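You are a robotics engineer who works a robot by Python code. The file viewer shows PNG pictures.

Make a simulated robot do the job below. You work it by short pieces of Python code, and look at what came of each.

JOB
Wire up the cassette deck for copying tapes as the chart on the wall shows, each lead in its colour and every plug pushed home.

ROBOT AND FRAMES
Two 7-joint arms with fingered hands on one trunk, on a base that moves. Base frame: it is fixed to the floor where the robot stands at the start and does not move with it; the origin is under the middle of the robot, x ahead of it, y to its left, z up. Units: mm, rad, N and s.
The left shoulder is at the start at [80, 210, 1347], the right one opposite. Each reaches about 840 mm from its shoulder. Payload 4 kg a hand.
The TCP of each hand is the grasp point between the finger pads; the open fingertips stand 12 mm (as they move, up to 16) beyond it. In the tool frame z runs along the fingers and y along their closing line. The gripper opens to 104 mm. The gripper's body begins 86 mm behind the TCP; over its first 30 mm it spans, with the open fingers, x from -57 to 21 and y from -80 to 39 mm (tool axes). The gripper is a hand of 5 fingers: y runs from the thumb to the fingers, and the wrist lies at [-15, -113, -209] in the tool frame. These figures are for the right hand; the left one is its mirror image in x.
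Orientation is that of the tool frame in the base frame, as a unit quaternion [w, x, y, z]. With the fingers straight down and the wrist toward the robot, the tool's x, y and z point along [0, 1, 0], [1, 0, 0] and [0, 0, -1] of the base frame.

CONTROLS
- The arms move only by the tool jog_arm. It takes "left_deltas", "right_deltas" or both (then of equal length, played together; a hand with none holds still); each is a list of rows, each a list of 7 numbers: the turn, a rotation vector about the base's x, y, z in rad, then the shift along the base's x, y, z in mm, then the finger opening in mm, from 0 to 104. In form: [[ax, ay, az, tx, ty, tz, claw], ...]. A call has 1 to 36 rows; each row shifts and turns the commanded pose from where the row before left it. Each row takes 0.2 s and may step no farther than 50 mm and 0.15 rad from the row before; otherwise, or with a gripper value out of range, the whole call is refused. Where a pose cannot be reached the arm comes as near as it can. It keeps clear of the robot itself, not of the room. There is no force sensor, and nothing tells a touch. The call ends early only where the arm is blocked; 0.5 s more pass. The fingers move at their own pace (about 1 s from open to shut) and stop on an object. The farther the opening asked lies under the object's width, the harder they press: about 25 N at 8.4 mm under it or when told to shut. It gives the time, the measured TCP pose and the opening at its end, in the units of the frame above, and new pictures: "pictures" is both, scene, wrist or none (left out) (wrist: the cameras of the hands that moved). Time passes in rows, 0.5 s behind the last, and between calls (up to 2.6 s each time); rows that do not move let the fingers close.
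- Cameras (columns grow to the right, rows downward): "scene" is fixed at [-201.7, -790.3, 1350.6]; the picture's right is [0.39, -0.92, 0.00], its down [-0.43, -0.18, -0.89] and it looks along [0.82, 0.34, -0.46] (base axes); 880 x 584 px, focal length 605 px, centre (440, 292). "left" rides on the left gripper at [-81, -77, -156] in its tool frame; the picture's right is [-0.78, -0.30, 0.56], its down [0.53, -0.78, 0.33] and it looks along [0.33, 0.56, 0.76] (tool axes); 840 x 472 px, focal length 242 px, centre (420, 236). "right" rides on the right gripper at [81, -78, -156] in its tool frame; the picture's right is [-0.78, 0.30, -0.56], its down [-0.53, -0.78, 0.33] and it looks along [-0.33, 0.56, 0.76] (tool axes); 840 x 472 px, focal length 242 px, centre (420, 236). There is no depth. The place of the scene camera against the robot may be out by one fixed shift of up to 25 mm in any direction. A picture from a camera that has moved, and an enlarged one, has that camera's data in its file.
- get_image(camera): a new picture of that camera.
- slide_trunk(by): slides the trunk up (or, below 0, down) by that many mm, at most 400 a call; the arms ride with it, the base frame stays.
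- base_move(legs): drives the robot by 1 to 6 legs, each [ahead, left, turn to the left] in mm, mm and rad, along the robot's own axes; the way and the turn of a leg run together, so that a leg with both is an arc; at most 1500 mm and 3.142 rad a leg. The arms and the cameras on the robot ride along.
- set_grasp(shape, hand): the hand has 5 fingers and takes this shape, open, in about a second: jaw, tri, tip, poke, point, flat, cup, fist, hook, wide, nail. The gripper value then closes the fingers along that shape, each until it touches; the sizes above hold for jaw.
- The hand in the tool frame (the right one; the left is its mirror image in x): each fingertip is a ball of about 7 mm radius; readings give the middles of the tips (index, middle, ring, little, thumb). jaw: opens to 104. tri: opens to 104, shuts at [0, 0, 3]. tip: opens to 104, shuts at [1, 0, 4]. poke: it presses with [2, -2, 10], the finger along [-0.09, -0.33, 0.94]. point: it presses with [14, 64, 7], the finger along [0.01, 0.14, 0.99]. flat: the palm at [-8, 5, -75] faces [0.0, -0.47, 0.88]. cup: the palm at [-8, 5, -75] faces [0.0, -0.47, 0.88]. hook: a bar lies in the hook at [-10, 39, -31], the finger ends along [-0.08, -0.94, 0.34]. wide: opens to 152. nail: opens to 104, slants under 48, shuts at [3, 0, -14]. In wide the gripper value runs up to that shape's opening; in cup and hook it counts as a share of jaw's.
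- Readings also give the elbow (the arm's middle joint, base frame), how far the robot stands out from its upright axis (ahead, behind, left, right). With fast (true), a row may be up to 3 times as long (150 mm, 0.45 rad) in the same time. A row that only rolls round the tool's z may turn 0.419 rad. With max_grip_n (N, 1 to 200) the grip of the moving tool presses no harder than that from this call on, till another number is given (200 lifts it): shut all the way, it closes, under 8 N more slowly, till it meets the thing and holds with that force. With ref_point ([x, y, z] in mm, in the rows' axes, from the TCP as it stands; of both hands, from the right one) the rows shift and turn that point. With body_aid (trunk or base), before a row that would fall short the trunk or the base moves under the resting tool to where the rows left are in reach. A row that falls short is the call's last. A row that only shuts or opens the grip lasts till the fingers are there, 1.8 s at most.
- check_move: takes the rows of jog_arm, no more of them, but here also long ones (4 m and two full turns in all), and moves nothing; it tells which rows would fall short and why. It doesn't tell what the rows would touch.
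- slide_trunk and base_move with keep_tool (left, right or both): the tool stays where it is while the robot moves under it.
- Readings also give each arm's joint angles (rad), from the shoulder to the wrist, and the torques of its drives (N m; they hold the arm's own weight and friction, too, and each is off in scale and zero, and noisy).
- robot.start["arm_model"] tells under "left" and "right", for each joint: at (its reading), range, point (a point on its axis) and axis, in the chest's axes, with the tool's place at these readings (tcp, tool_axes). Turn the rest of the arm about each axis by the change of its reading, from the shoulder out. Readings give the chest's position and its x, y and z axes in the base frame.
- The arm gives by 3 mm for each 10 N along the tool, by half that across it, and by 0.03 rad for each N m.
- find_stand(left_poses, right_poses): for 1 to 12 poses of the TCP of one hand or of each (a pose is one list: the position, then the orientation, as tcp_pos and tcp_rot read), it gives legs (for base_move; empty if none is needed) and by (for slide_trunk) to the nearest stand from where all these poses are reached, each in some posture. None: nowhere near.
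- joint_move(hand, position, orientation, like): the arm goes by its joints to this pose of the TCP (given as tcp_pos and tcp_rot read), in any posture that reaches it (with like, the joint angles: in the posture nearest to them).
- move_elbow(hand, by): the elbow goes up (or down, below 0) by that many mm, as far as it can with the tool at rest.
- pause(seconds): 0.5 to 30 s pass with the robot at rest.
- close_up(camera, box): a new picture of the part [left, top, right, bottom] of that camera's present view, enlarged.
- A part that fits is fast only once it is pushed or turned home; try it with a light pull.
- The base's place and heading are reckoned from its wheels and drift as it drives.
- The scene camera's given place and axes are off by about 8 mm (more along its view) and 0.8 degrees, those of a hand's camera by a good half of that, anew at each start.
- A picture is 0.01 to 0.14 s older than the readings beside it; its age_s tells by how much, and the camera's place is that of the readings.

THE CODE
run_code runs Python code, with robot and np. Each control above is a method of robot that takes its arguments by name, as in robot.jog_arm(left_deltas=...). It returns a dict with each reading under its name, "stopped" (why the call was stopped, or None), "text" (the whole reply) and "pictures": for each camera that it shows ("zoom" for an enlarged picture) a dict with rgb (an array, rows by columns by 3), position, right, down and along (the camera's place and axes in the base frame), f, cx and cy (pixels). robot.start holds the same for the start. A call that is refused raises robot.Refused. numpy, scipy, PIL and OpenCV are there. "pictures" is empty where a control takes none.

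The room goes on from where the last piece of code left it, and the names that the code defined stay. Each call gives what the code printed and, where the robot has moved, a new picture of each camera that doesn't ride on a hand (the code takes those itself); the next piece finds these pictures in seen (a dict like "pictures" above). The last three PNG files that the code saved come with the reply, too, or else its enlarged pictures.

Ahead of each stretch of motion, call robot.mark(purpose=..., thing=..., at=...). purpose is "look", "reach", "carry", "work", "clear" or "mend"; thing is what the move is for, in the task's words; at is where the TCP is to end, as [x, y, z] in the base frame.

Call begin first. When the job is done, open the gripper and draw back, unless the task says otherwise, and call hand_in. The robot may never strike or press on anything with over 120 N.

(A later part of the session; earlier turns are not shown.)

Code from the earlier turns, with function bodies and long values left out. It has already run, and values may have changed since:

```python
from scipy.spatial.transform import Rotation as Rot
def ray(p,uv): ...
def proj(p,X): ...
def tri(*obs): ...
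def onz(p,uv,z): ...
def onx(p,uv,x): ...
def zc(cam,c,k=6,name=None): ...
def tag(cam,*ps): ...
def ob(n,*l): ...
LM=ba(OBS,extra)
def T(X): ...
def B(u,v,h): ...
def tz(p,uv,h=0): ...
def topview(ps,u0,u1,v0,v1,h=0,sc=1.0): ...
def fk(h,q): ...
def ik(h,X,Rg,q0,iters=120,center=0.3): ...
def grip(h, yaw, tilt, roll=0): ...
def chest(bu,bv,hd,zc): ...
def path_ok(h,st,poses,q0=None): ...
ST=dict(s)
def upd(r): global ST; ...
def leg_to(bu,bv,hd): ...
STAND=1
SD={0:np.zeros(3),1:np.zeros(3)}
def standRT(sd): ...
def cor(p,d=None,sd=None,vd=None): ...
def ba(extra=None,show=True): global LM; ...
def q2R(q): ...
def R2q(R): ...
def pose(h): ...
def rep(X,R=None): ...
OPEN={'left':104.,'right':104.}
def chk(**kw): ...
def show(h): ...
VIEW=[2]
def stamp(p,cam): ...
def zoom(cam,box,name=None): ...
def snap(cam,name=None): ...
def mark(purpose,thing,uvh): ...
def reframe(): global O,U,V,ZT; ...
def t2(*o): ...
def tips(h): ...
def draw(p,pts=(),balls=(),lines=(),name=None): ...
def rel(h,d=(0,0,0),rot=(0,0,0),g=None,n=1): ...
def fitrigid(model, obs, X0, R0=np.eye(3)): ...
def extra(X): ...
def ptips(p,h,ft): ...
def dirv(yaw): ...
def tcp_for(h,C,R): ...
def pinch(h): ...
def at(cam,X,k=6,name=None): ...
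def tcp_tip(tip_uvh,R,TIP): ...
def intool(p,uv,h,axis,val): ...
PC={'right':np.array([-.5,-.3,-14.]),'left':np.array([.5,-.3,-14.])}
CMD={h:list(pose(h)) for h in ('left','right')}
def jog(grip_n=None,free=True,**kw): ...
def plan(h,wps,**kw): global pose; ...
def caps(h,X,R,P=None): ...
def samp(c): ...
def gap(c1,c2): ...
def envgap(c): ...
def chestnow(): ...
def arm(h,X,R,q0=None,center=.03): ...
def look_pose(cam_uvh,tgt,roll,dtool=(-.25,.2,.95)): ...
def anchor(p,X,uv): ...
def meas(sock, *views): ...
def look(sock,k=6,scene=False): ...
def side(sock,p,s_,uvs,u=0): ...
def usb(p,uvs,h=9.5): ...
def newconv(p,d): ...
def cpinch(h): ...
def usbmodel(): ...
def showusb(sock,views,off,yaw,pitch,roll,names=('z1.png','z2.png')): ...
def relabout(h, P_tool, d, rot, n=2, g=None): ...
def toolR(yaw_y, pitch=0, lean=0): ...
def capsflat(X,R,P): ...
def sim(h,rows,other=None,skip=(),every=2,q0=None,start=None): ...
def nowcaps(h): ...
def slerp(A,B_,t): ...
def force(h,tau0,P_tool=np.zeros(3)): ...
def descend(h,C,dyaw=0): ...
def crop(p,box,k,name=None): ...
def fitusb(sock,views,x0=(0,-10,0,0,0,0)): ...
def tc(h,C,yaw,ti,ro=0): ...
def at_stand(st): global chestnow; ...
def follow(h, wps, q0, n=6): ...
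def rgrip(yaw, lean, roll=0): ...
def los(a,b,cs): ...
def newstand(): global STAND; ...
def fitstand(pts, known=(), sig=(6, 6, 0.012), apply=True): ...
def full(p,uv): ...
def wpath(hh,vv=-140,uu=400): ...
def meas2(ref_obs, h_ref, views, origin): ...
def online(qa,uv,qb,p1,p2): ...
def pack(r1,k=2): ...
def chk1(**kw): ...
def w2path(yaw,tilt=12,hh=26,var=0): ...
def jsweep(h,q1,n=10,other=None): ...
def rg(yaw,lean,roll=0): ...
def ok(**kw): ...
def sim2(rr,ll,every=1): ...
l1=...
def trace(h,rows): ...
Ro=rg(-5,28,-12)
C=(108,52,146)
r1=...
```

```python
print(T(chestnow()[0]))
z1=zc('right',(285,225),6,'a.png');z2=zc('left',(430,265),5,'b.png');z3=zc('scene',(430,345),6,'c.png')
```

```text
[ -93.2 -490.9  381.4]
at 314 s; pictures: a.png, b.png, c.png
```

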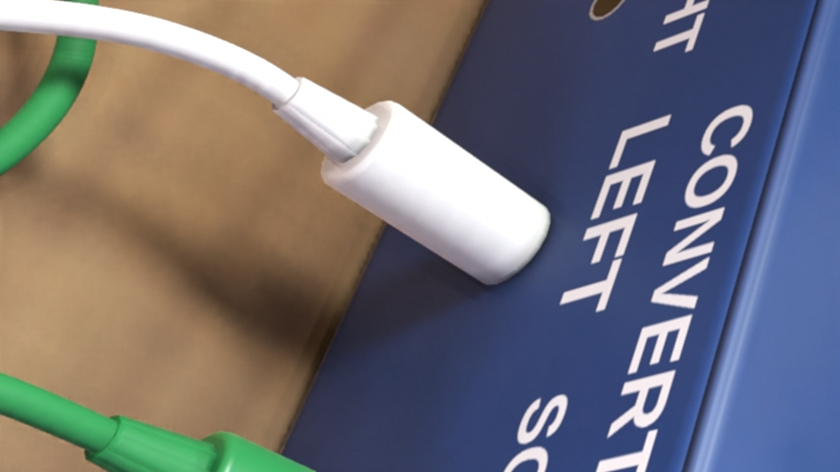

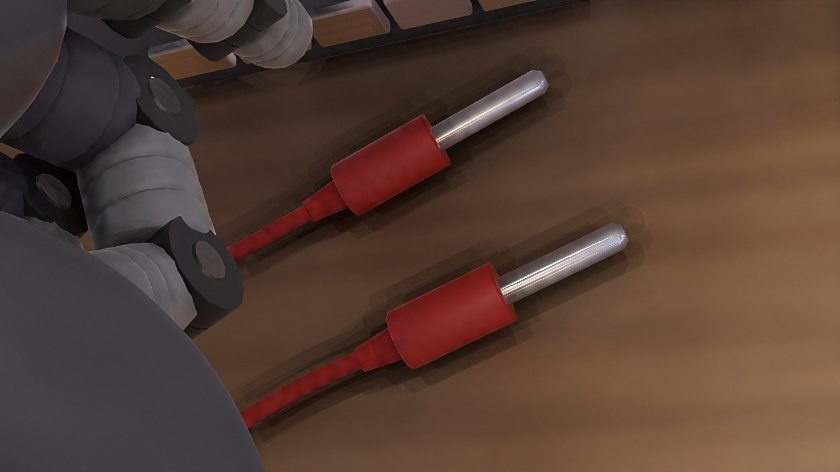

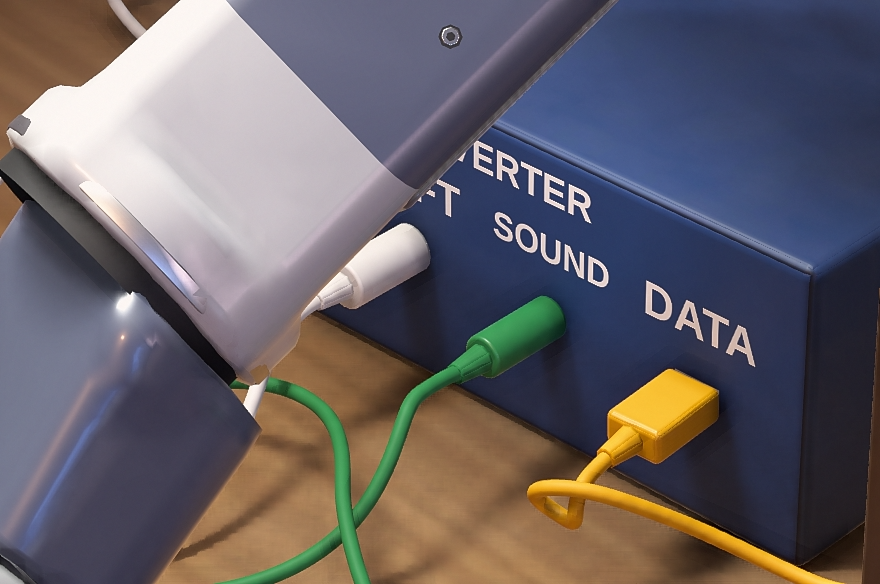

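```python
for n,uv,h in [('r2 tip',(627,234),6),('r2 front',(503,293),7.5),('r2 back',(400,338),7.5),('r2 tail',(360,357),6),('r1 tip',(547,79),6),('r1 front',(436,141),7.5),('r1 back',(344,190),7.5),('r1 tail',(306,211),6)]:
    print(n,tz(z2,uv,h))
z4=zc('scene',(325,275),6,'a.png');z5=zc('right',(382,105),5,'b.png')
print(tips('left'),[T(x) for x in tips('left')])
```

```text
r2 tip [-213.    70.5    6. ]
r2 front [-241.2   60.8    7.5]
r2 back [-265.3   54.     7.5]
r2 tail [-275.5   51.4    6. ]
r1 tip [-226.6  112.6    6. ]
r1 front [-254.4  100.9    7.5]
r1 back [-278.1   92.5    7.5]
r1 tail [-288.7   89.4    6. ]
[[ 752.5 -198.7  890.9]
 [ 691.9 -169.5  934.3]
 [ 691.1 -152.4  937. ]
 [ 692.3 -140.4  941.4]
 [ 637.8 -183.9  891. ]] [array([-259.4,   87.9,   86.5]), array([-261.9,   20.7,  130. ]), array([-277.3,   13.1,  132.7]), array([-288.7,    9.4,  137. ]), array([-227. ,  -23.2,   86.6])]
at 317 s; pictures: a.png, b.png
```

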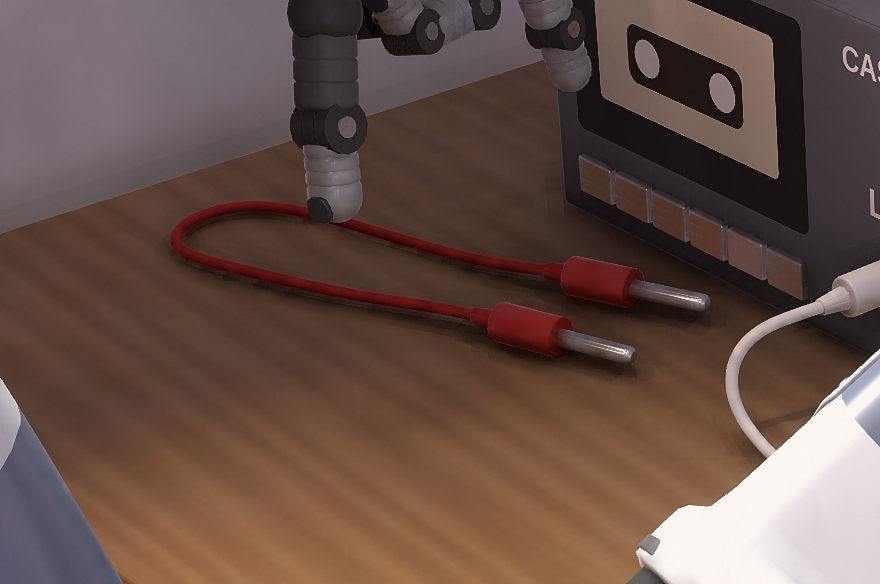

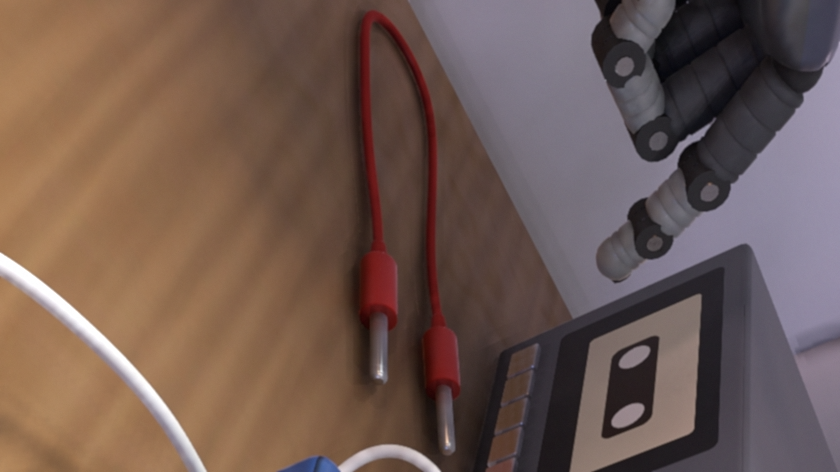

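```python
PC['left']=np.array([.5,-3.,-14])
Rp=grip('left',-73,14);C=np.array([-255,56.3,28])
CMD['left']=[x.copy() for x in pose('left')]
l=plan('left',[(tcp_for('left',C+[4,-9,40],Rp),Rp,24,.5),(tcp_for('left',C,Rp),Rp,24,.5)])
for x in l: x[6]=24
print(len(l));sim('left',l,every=1)
if ok(left=l):
    mark('reach','red lead plug',tcp_for('left',C,Rp));r=jog(left=l);VIEW[0]+=1
print(pinch('left'),ST['left_fingertips'])
pl=snap('left','l.png');z1=at('left',B(-253,57,12),4,'a.png');z2=at('right',B(-253,65,22),6,'b.png')
```

```text
5
gaps {'table': -11, 'deck': 29} other 1000000000 margin 0.53 q [-0.15, 0.32, 0.1, 1.61, -0.05, -1.24, 0.42] elbow [-291.7 -341.2   90.1]
left tcp [-251.6   59.2   15.4] w 27.9 q [-0.15, 0.31, 0.1, 1.63, -0.05, -1.25, 0.42] elbow [-292.5 -349.3   90.4]
  err [ 0.6 -1.1  0.8] [ 0.1  0.  -0.1] tau [-0.15, 7.76, -0.12, 5.93, -0.15, 0.89, 0.1] t 320.4
[-254.4   55.2   28.8] [[-1.7, 19.1, -13.0], [9.2, -3.8, -47.5], [24.5, -6.5, -54.5], [35.6, -8.3, -61.4], [-1.4, -23.3, -15.5]]
at 320 s; pictures: scene, l.png, a.png, b.png
```

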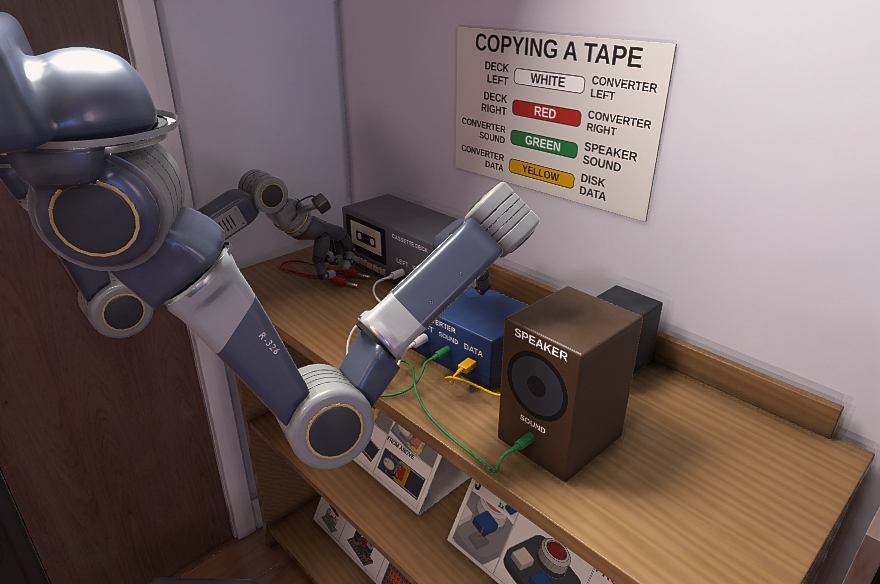

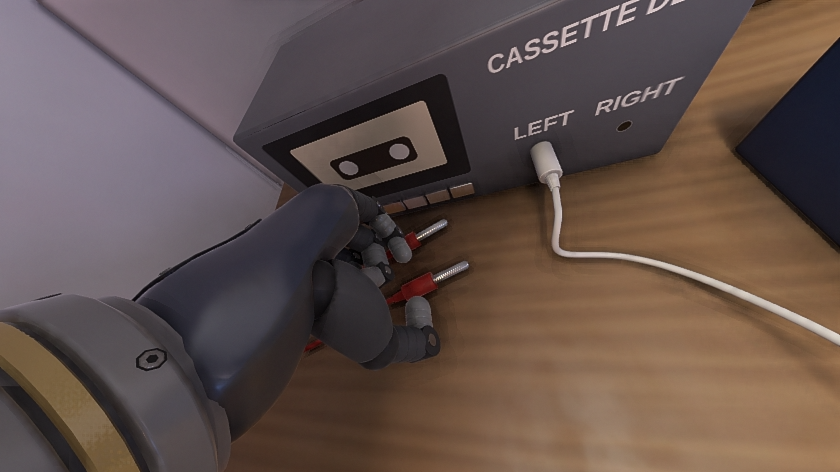

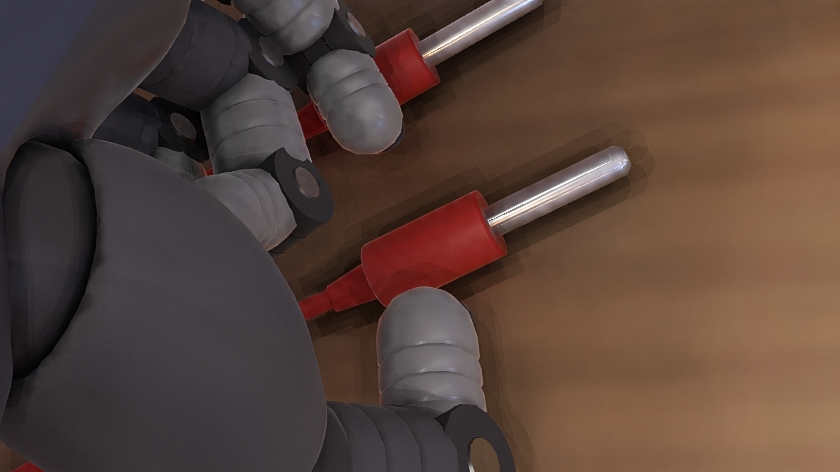

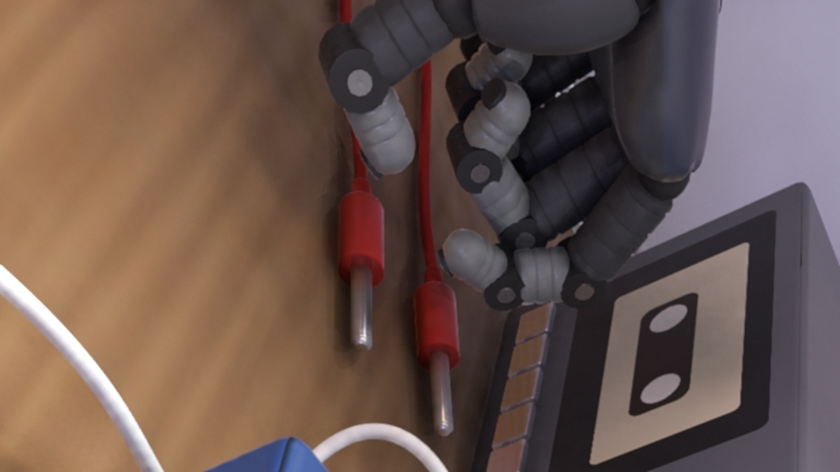

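```python
upd(robot.pause(seconds=.5)) if False else None
z1=at('left',B(-253,57,12),4);print(z1['pose']['left'][0]-pose('left')[0])
draw(z1,balls=tips('left')[[0,4]],pts=[B(*pinch('left'))],name='a.png')
print(ST['left_gripper_width'],ST['left_fingertips'])
for h in (7.5,4.5):
  print([tz(z1,uv,h).round(1).tolist() for uv in [(630,157),(492,226),(376,275),(328,298)]])
print(intool(z1,(368,118),'left',2,-13),intool(z1,(425,330),'left',2,-15.5))
```

```text
[0. 0. 0.]
27.9 [[-1.7, 19.1, -13.0], [9.2, -3.8, -47.5], [24.5, -6.5, -54.5], [35.6, -8.3, -61.4], [-1.4, -23.3, -15.5]]
[[-211.9, 68.1, 7.5], [-239.8, 58.5, 7.5], [-264.2, 52.0, 7.5], [-274.5, 48.6, 7.5]]
[[-212.3, 69.4, 4.5], [-240.7, 59.6, 4.5], [-265.5, 52.9, 4.5], [-276.0, 49.5, 4.5]]
[ -3.   17.1 -13. ] [ -2.6 -25.7 -15.5]
at 320 s; pictures: a.png
```

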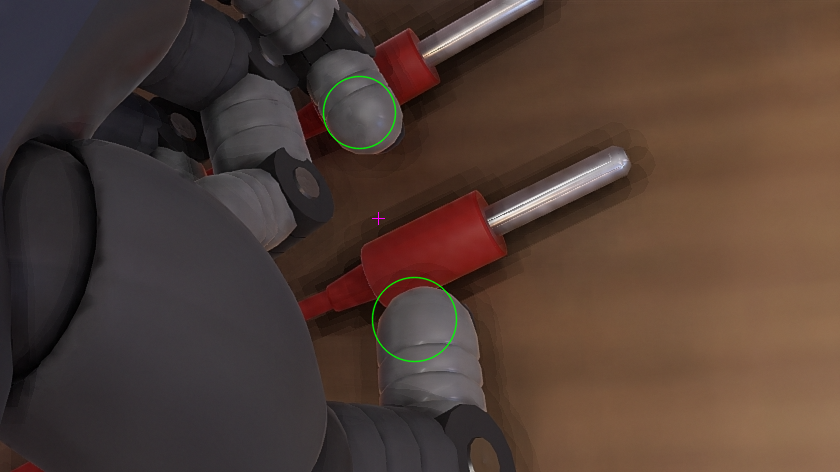

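```python
PC['left']=np.array([-2.6,-4.2,-14])
tau0=np.array(ST['left_joint torques'])
print(cpinch('left'),pinch('left'))
l=descend('left',(-253.8,55.0,4.0))
if ok(left=l):
    mark('reach','red lead plug',tcp_for('left',(-253.8,55,4),Rp));r=jog(left=l,free=False);VIEW[0]+=1
print(pinch('left'),force('left',tau0),ST['left_fingertips'])
z1=at('left',B(-250,57,8),4,'a.png');z2=at('right',B(-253,70,18),6,'b.png');z3=at('scene',B(-253,70,18),6,'c.png')
```

```text
[-251.6   55.8   29. ] [-251.2   54.9   29.6]
left tcp [-254.    57.8   -8.1] w 24.4 q [-0.14, 0.28, 0.1, 1.58, -0.04, -1.17, 0.41] elbow [-294.9 -361.9   87.5]
  err [ 0.2 -1.5  2.1] [ 0.   0.2 -0.1] tau [0.45, 7.61, 0.3, 5.76, -0.08, 0.89, 0.06] t 321.5
[-253.5   53.5    6.1] [-0.5  0.3 -0.4] [[-2.0, 19.4, -14.1], [9.2, -3.8, -47.5], [24.5, -6.5, -54.5], [37.1, -7.8, -61.9], [-1.9, -20.0, -15.4]]
at 322 s; pictures: scene, a.png, b.png, c.png
```

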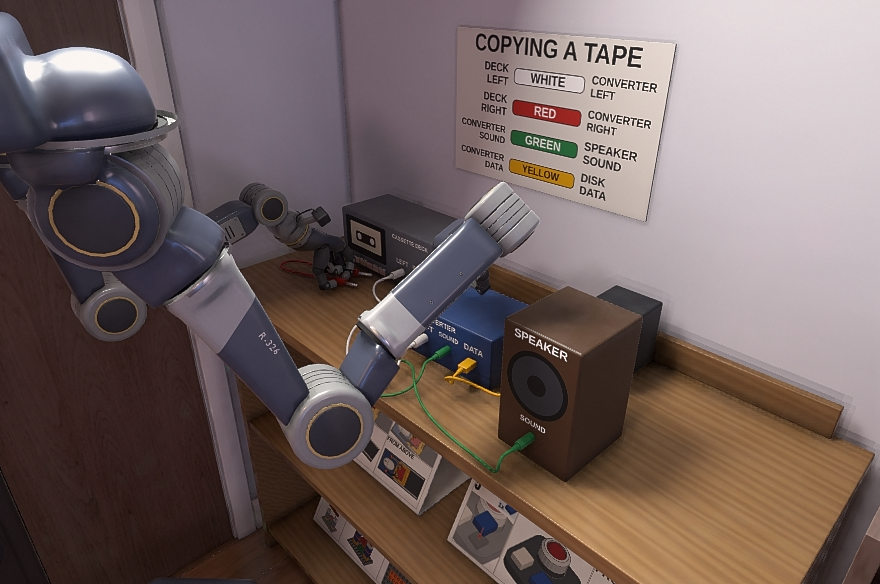

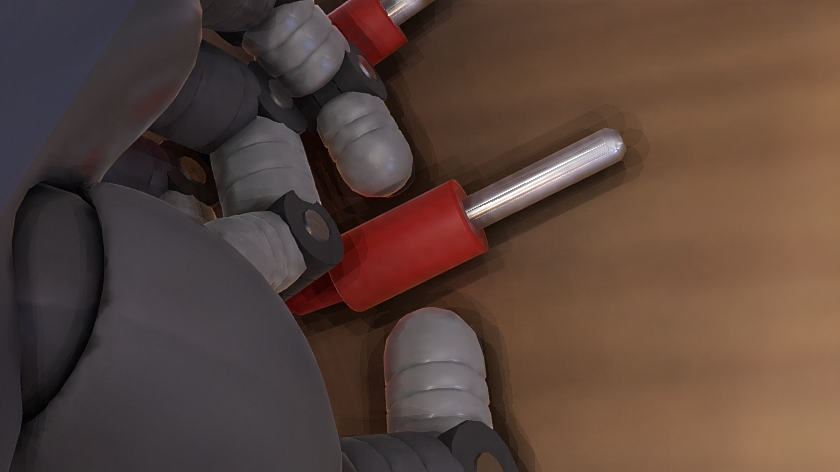

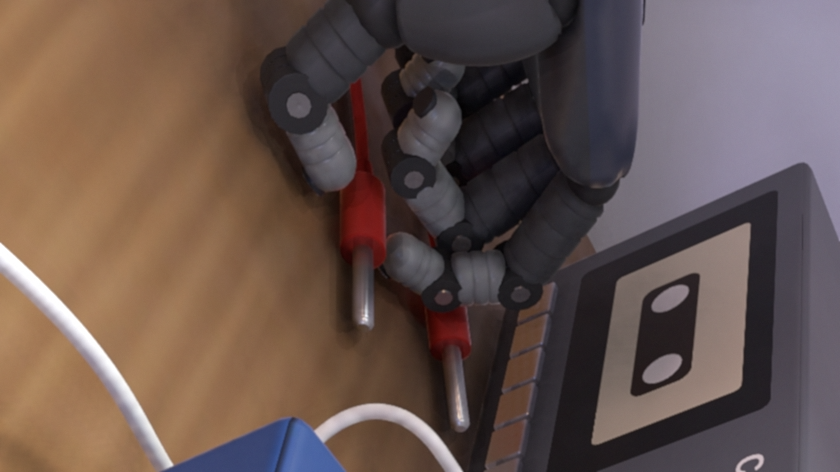

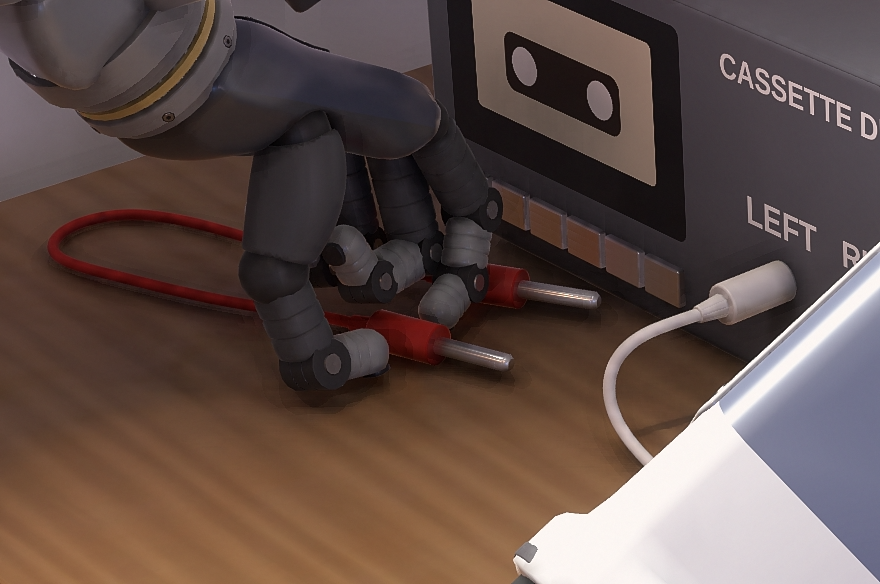

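```python
l=rel('left',(-.8,0,-3.2),n=1)+rel('left',n=1)
if ok(left=l):
    r=jog(left=l,free=False);print(pinch('left'),force('left',tau0))
    F=force('left',tau0)
    if abs(F[2])<10:
        r=jog(left=rel('left',g=0,n=1),grip_n=7,free=False);VIEW[0]+=1
print(pinch('left'),force('left',tau0),ST['left_gripper_width'],ST['left_fingertips'])
z1=at('left',B(-250,57,8),4,'a.png');z2=at('right',B(-253,70,18),6,'b.png');z3=at('scene',B(-253,70,18),6,'c.png')
```

```text
left tcp [-254.9   59.8  -10.4] w 24.7 q [-0.14, 0.28, 0.1, 1.57, -0.04, -1.16, 0.41] elbow [-294.9 -361.9   87.5]
  err [0.1 0.5 3. ] [ 0.1  0.  -0.1] tau [0.94, 6.96, 0.41, 4.41, -0.07, 0.74, 0.0] t 322.1
[-254.5   55.5    3.8] [-0.6  2.1 -3.8]
left tcp [-255.    59.9  -10.7] w 13.4 q [-0.14, 0.28, 0.1, 1.57, -0.04, -1.16, 0.41] elbow [-293.4 -361.4   84. ]
  err [-0.   0.7  2.7] [ 0.1  0.  -0.1] tau [0.45, 7.0, 0.31, 4.79, -0.18, 0.65, 0.02] t 322.8
[-254.6   55.6    3.5] [-0.6  0.8 -2.7] 13.4 [[-3.4, 11.9, -13.3], [9.2, -3.8, -47.5], [24.5, -6.5, -54.5], [37.1, -7.8, -61.9], [-2.4, -15.1, -15.2]]
at 323 s; pictures: scene, a.png, b.png, c.png
```

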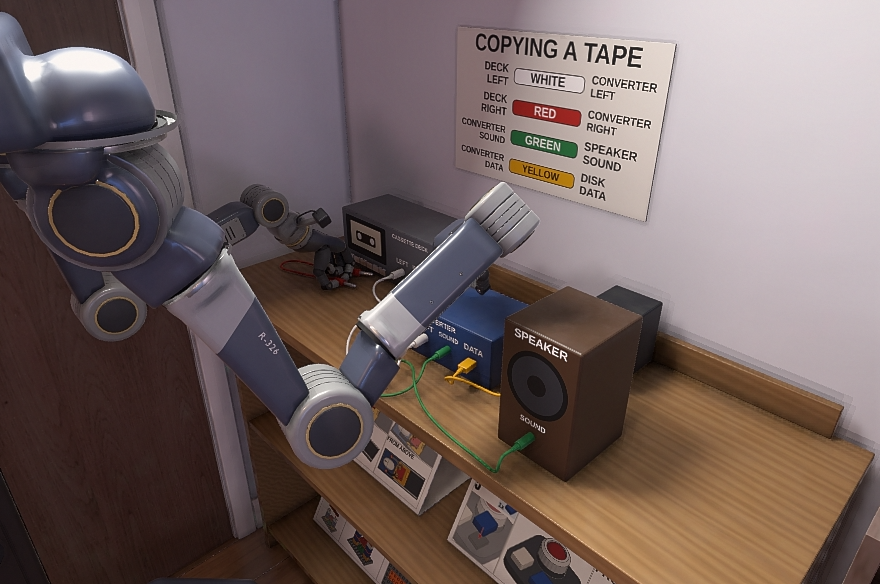

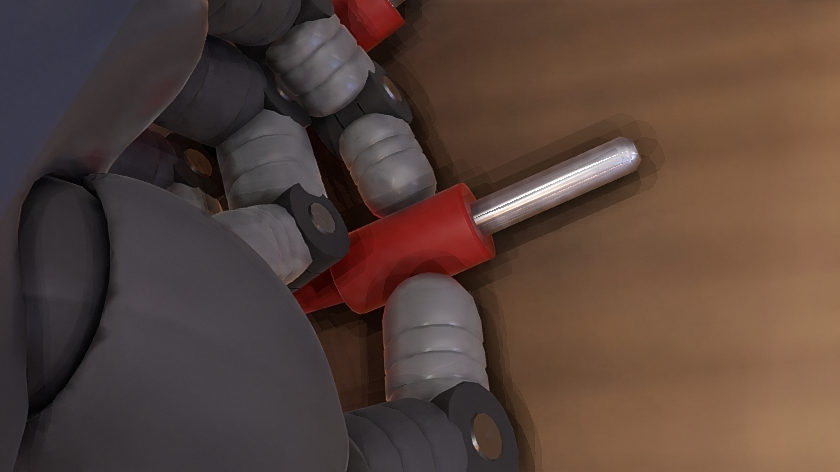

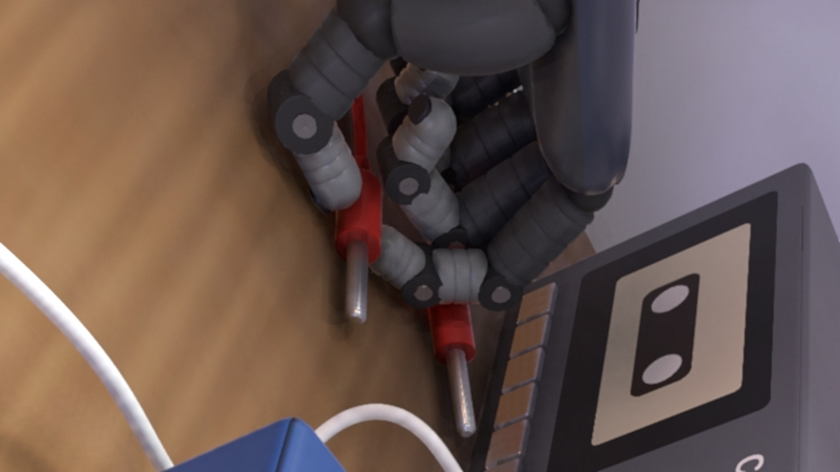

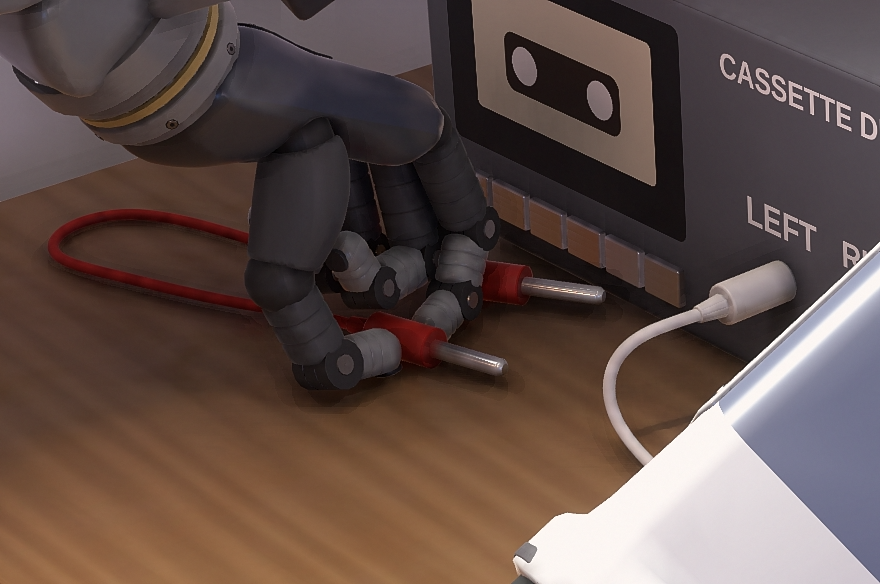

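```python
l=rel('left',(0,0,8),n=1)+rel('left',(0,-1,8),n=1)+rel('left',(2,-8,20),n=2)
if ok(left=l):
    mark('carry','red lead plug',T(CMD['left'][0])+[2,-9,36]);r=jog(left=l,grip_n=10);VIEW[0]+=1
print(pinch('left'),ST['left_gripper_width'],ST['left_fingertips'])
Cn=pinch('left')
z1=at('left',B(*Cn)+8*dirv(-73),4,'a.png');z2=at('right',B(*Cn),6,'b.png');z3=at('scene',B(*Cn),6,'c.png')
```

```text
left tcp [-251.1   50.9   20.9] w 9.3 q [-0.15, 0.3, 0.1, 1.67, -0.04, -1.29, 0.42] elbow [-293.5 -353.9   88. ]
  err [ 1.9  0.6 -1.7] [-0.3 -0.2 -0.1] tau [0.6, 8.6, 0.18, 5.35, 0.04, 0.82, 0.01] t 324.2
[-250.7   46.7   35.1] 9.3 [[-3.5, 11.2, -14.1], [9.2, -2.4, -56.1], [25.1, -7.5, -62.1], [37.1, -6.6, -70.3], [-3.7, -13.3, -16.6]]
at 324 s; pictures: scene, a.png, b.png, c.png
```

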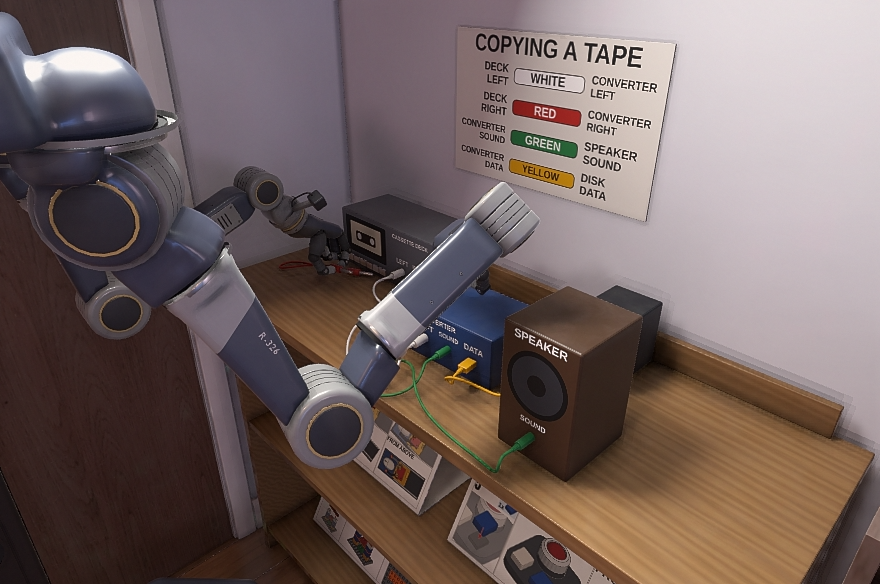

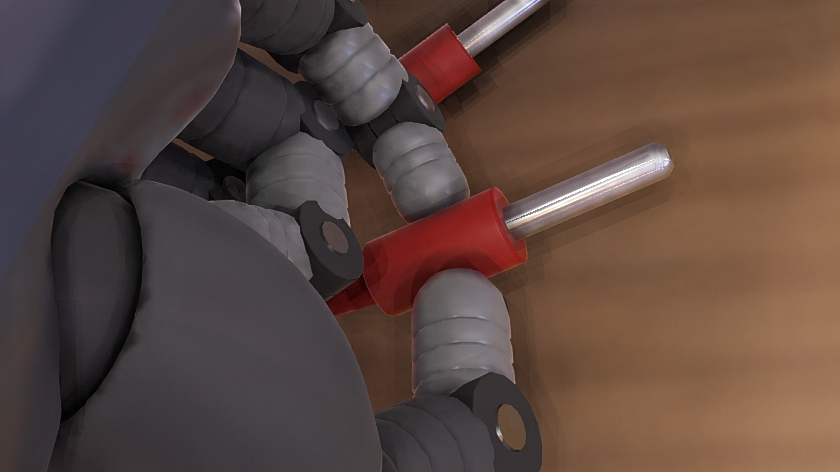

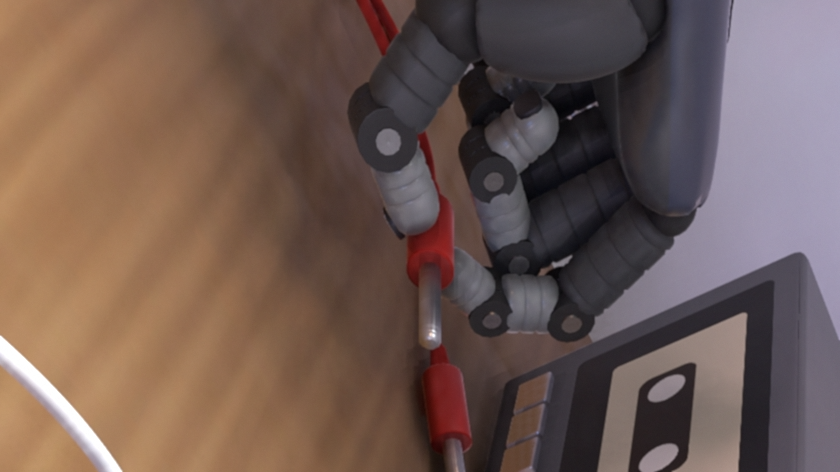

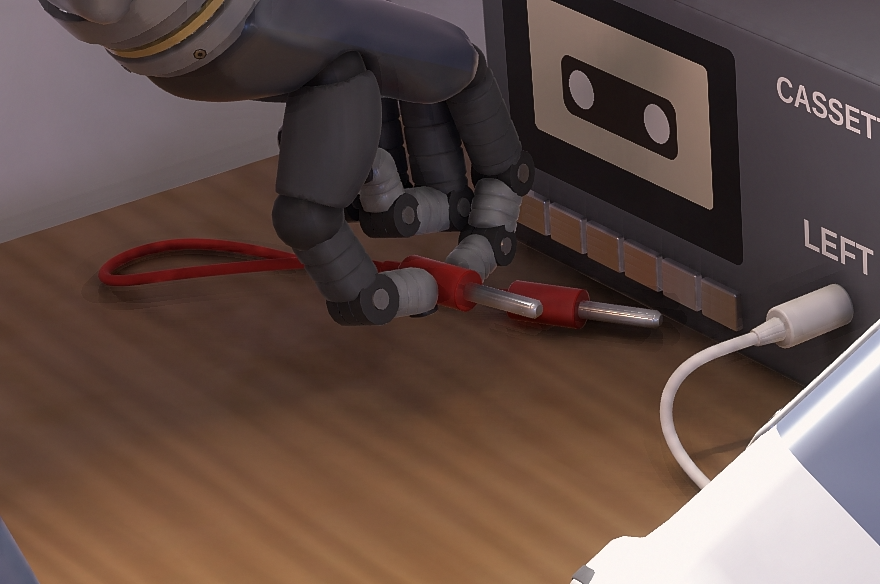

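```python
X,R=pose('left')
obs={'tip':[(z1,(672,158)),(z2,(430,343)),(z3,(541,310))],'front':[(z1,(512,222)),(z2,(430,268)),(z3,(468,291))]}
# anchor the far cameras on the thumb tip as seen by each
Pt=B(*T(X+R@np.array([-4.9,-15.6,-16.6])))
for k,o in obs.items():
    Xp,e=tri(*[(cor(p),uv) for p,uv in o]);print(k,T(Xp),R.T@(Xp-X),e)
for z in (-14,-17,-20): print(z,intool(z1,(512,222),'left',2,z-2),intool(z1,(672,158),'left',2,z-9))
# body width as a range gauge
q=cor(z1)
for w in (15,):
    d=w*q['f']/np.hypot(527-497,262-188);print('range from width',d,'range to pinch',(B(*pinch('left'))-q['position'])@q['along'])
draw(z2,balls=tips('left')[[0,4]],name='b.png');draw(z3,balls=tips('left')[[0,4]],name='c.png');draw(z1,balls=tips('left')[[0,4]],name='a.png');
```

```text
tip [-208.7   58.2   39. ] [-45.8  -5.3  -7.2] [0.3, 1.0, 1.1]
front [-237.7   50.7   38.5] [-16.6  -4.1 -14. ] [0.9, 0.7, 1.5]
-14 [-18.3  -4.8 -16. ] [-49.8 -13.4 -23. ]
-17 [-19.7  -6.4 -19. ] [-50.5 -14.9 -26. ]
-20 [-21.1  -8.  -22. ] [-51.3 -16.3 -29. ]
range from width 181.9915546732773 range to pinch 171.97486860295854
at 324 s; pictures: b.png, c.png, a.png
```

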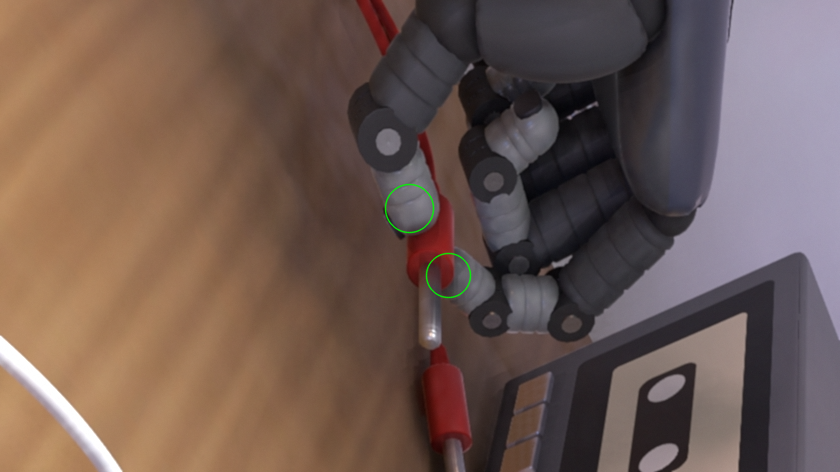

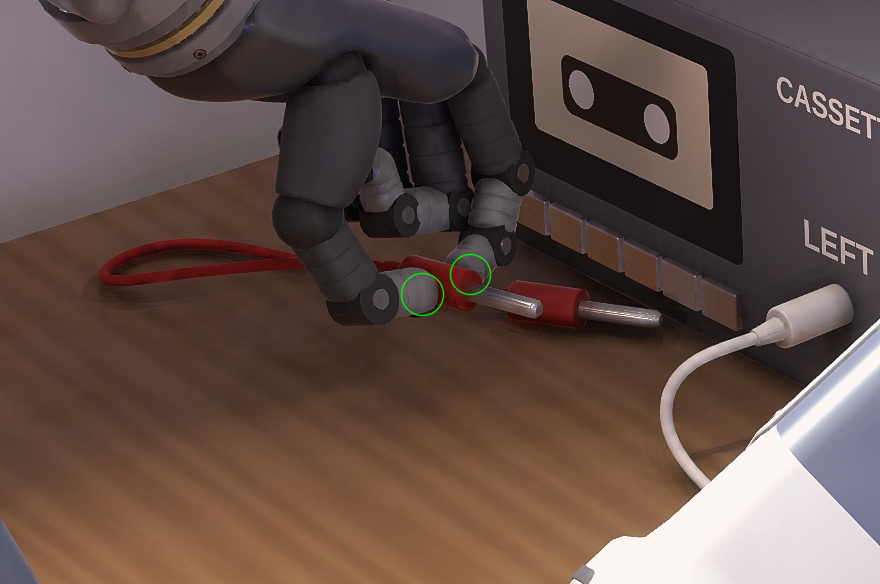

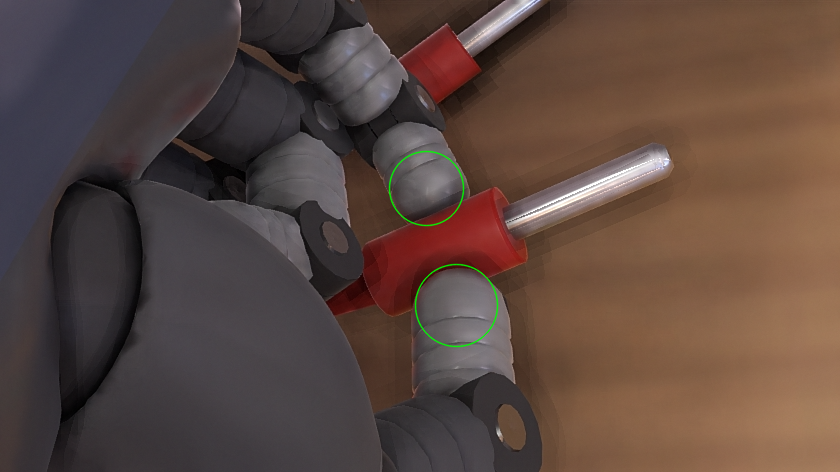

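```python
TIP=np.array([-45.8,-5.3,-7.2]);FR=np.array([-16.6,-4.1,-14.])
def wl(C,yaw,roll,k=1,tilt=14,g=0): R=grip('left',yaw,tilt,roll);return (tcp_for('left',C,R),R,g,k)
l=plan('left',[wl((-200,5,58),-66,0),wl((-100,-55,68),-48,3),wl((30,-105,66),-15,12,.8)],v=36)
print(len(l));z0=[[0,0,0,0,0,0,23.]]*len(l);sim2(z0,l);sim('left',l);print(ok(left=l))
```

```text
12
arm gaps [220, 197, 174, 151, 128, 108, 93, 80, 70, 60, 51, 47] {'rconv': 33, 'rspk': 31, 'ltable': 21} {'left': [-1.4, 0.8, 0.6, 1.3, -0.9, -1.9, 2.0], 'right': [0.6, 0.6, -0.4, 1.5, 1.1, -1.6, -1.5]}
gaps {'table': 4, 'deck': 52} other 1000000000 margin 0.04 q [-1.37, 0.76, 0.57, 1.26, -0.92, -1.92, 2.03] elbow [-112.1 -384.7  152.7]
True
at 324 s; pictures: scene
```

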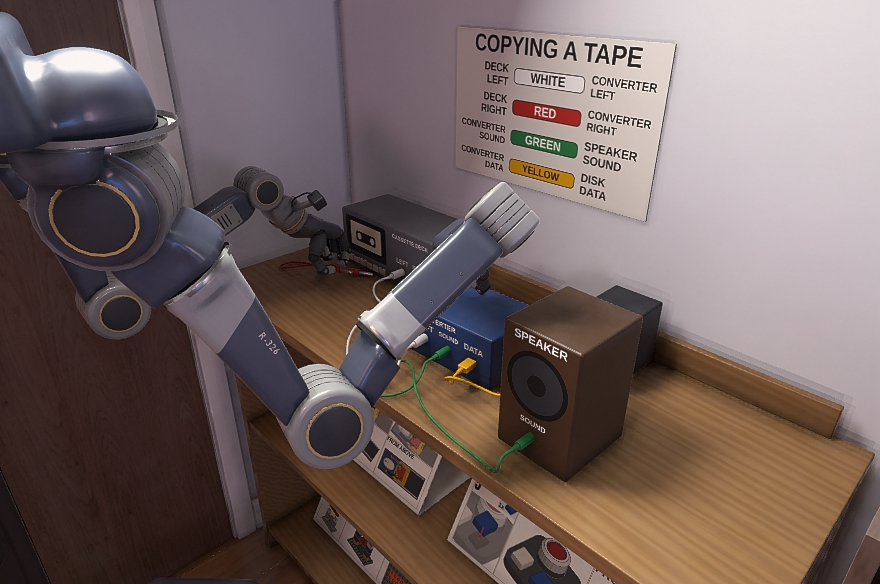

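```python
l=plan('left',[wl((-200,5,58),-66,0),wl((-100,-52,68),-48,3),wl((20,-95,66),-20,12,.8)],v=36)
sim('left',l)
if ok(left=l):
    mark('carry','red lead plug',wl((20,-95,66),-20,12)[0]);r=jog(left=l,grip_n=11);VIEW[0]+=1
print(pinch('left'),ST['left_gripper_width'],ST['left_fingertips'])
pl=snap('left','l.png');pr=snap('right','r.png');z3=zc('scene',(330,285),4,'c.png')
```

```text
gaps {'table': 4, 'deck': 53, 'conv': 58} other 1000000000 margin 0.05 q [-1.25, 0.7, 0.4, 1.31, -0.8, -1.93, 1.96] elbow [-133.4 -366.1  139.3]
left tcp [ 20.2 -94.   51.8] w 8.5 q [-1.1, 0.66, 0.15, 1.34, -0.63, -2.01, 2.04] elbow [-152.8 -349.4  130.3]
  err [ 1.  -0.2  0.5] [ 0.  -0.3  0.2] tau [0.57, 10.66, -0.61, 4.7, -0.6, 0.01, 0.02] t 327.5
[ 20.9 -95.2  66.5] 8.5 [[-2.9, 10.7, -15.3], [9.2, -3.1, -57.2], [24.5, -4.7, -64.1], [36.9, -5.9, -70.1], [-2.9, -14.2, -14.5]]
at 328 s; pictures: scene, l.png, r.png, c.png
```

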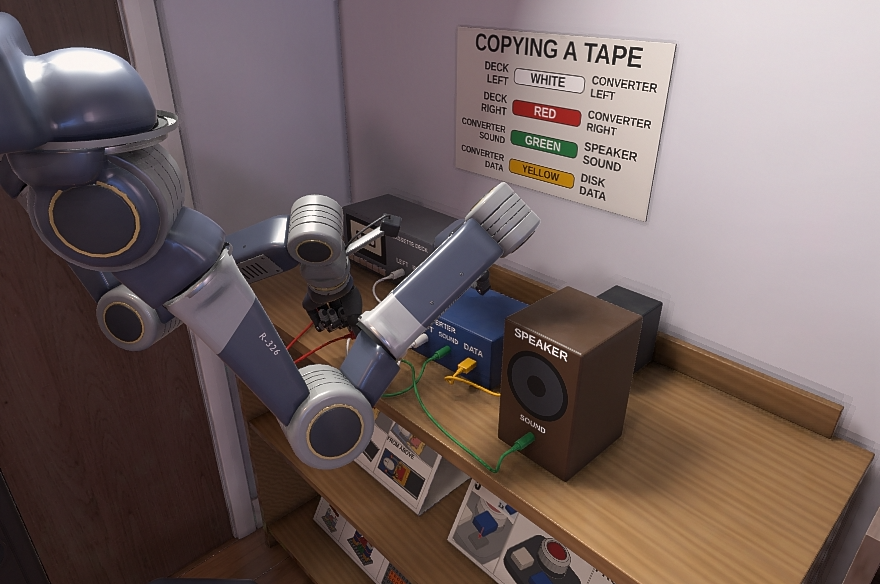

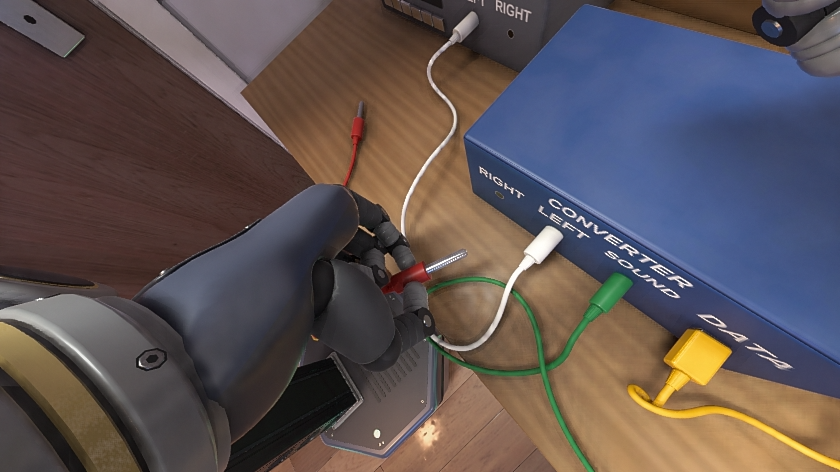

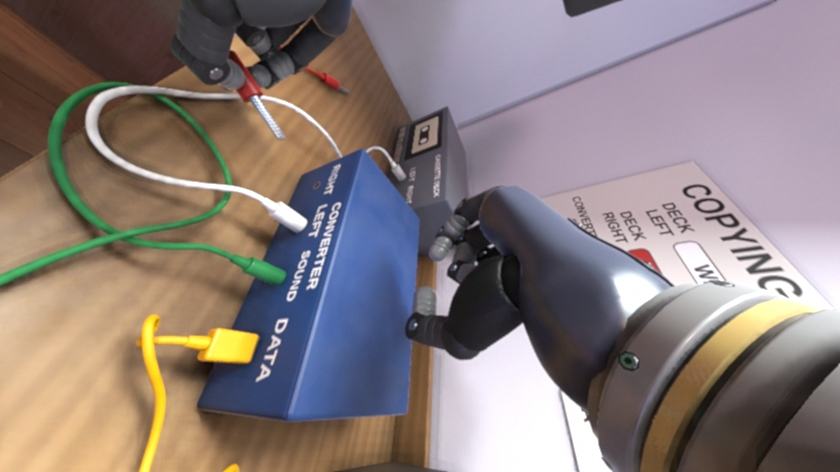

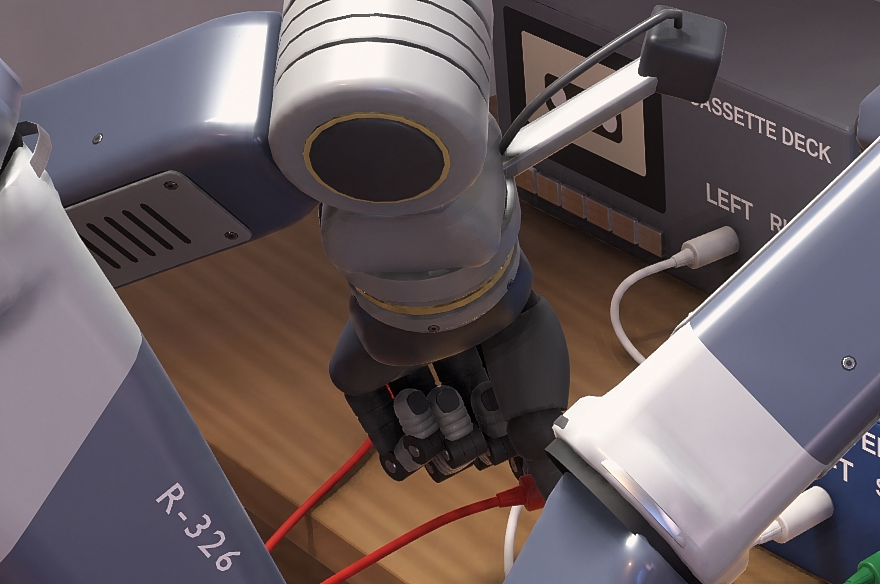

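```python
z1=zc('left',(358,135),6,'a.png');z2=zc('left',(470,235),4,'b.png');z3=zc('right',(290,130),3.5,'c.png')
print(T(cor(z1)['position']))
```

```text
[ 72.2 -69.3 229.5]
at 328 s; pictures: a.png, b.png, c.png
```

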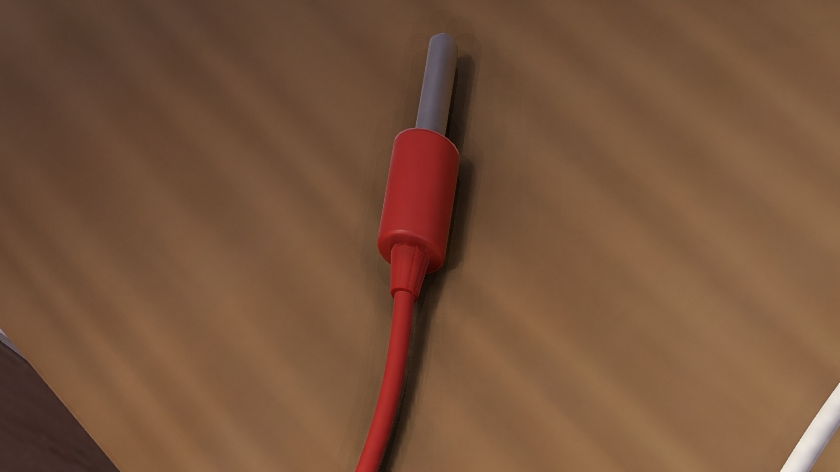

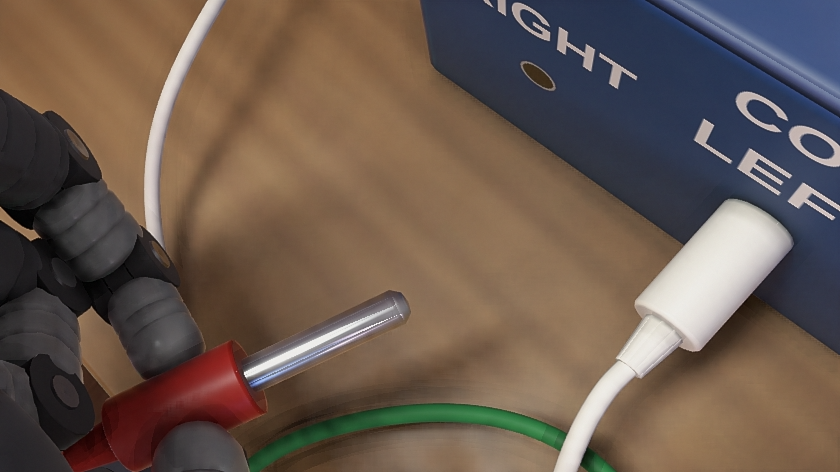

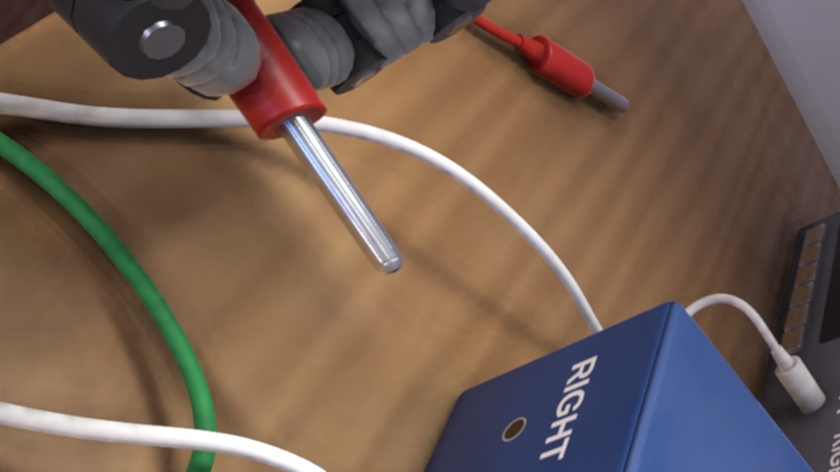

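```python
print('red1',[tz(z1,uv,h).round(0).tolist() for uv,h in [((444,36),6),((429,143),7.5),((412,252),7.5),((404,296),6)]],t2((z1,(444,36)),(z3,(628,106))))
S,e=tri((cor(z2),(538,76)),(cor(z3),(514,429)));print('sock',T(S),e,T(LM['cR']))
LM['cR']=S
o=meas('cR',(z2,(538,76),[(406,304),(246,377)]),(z3,(514,429),[(393,266),(294,119)]))
X,R=pose('left');print([R.T@(x-X) for x in o])
z4=zc('left',(610,295),4,'a.png');z5=zc('right',(260,290),3,'b.png')
```

```text
red1 [[-221.0, 1.0, 6.0], [-199.0, -20.0, 8.0], [-180.0, -39.0, 8.0], [-174.0, -47.0, 6.0]] (array([-226.5,    1.4,    2. ]), [0.9, 0.9])
sock [12.7  0.9 36. ] [0.9, 0.9] [12.   0.9 39.3]
pt 0 [ 22.1 -56.3  32.2] [0.3, 0.3]
pt 1 [ 11.5 -84.1  31.4] [0.1, 0.1]
anchor shifts [0.9, 0.9]
len 29.8 yaw -20.9 pitch 1.7
[array([-44. ,  -4.1,  -5.4]), array([-14.9,  -3.4, -11.9])]
at 328 s; pictures: a.png, b.png
```

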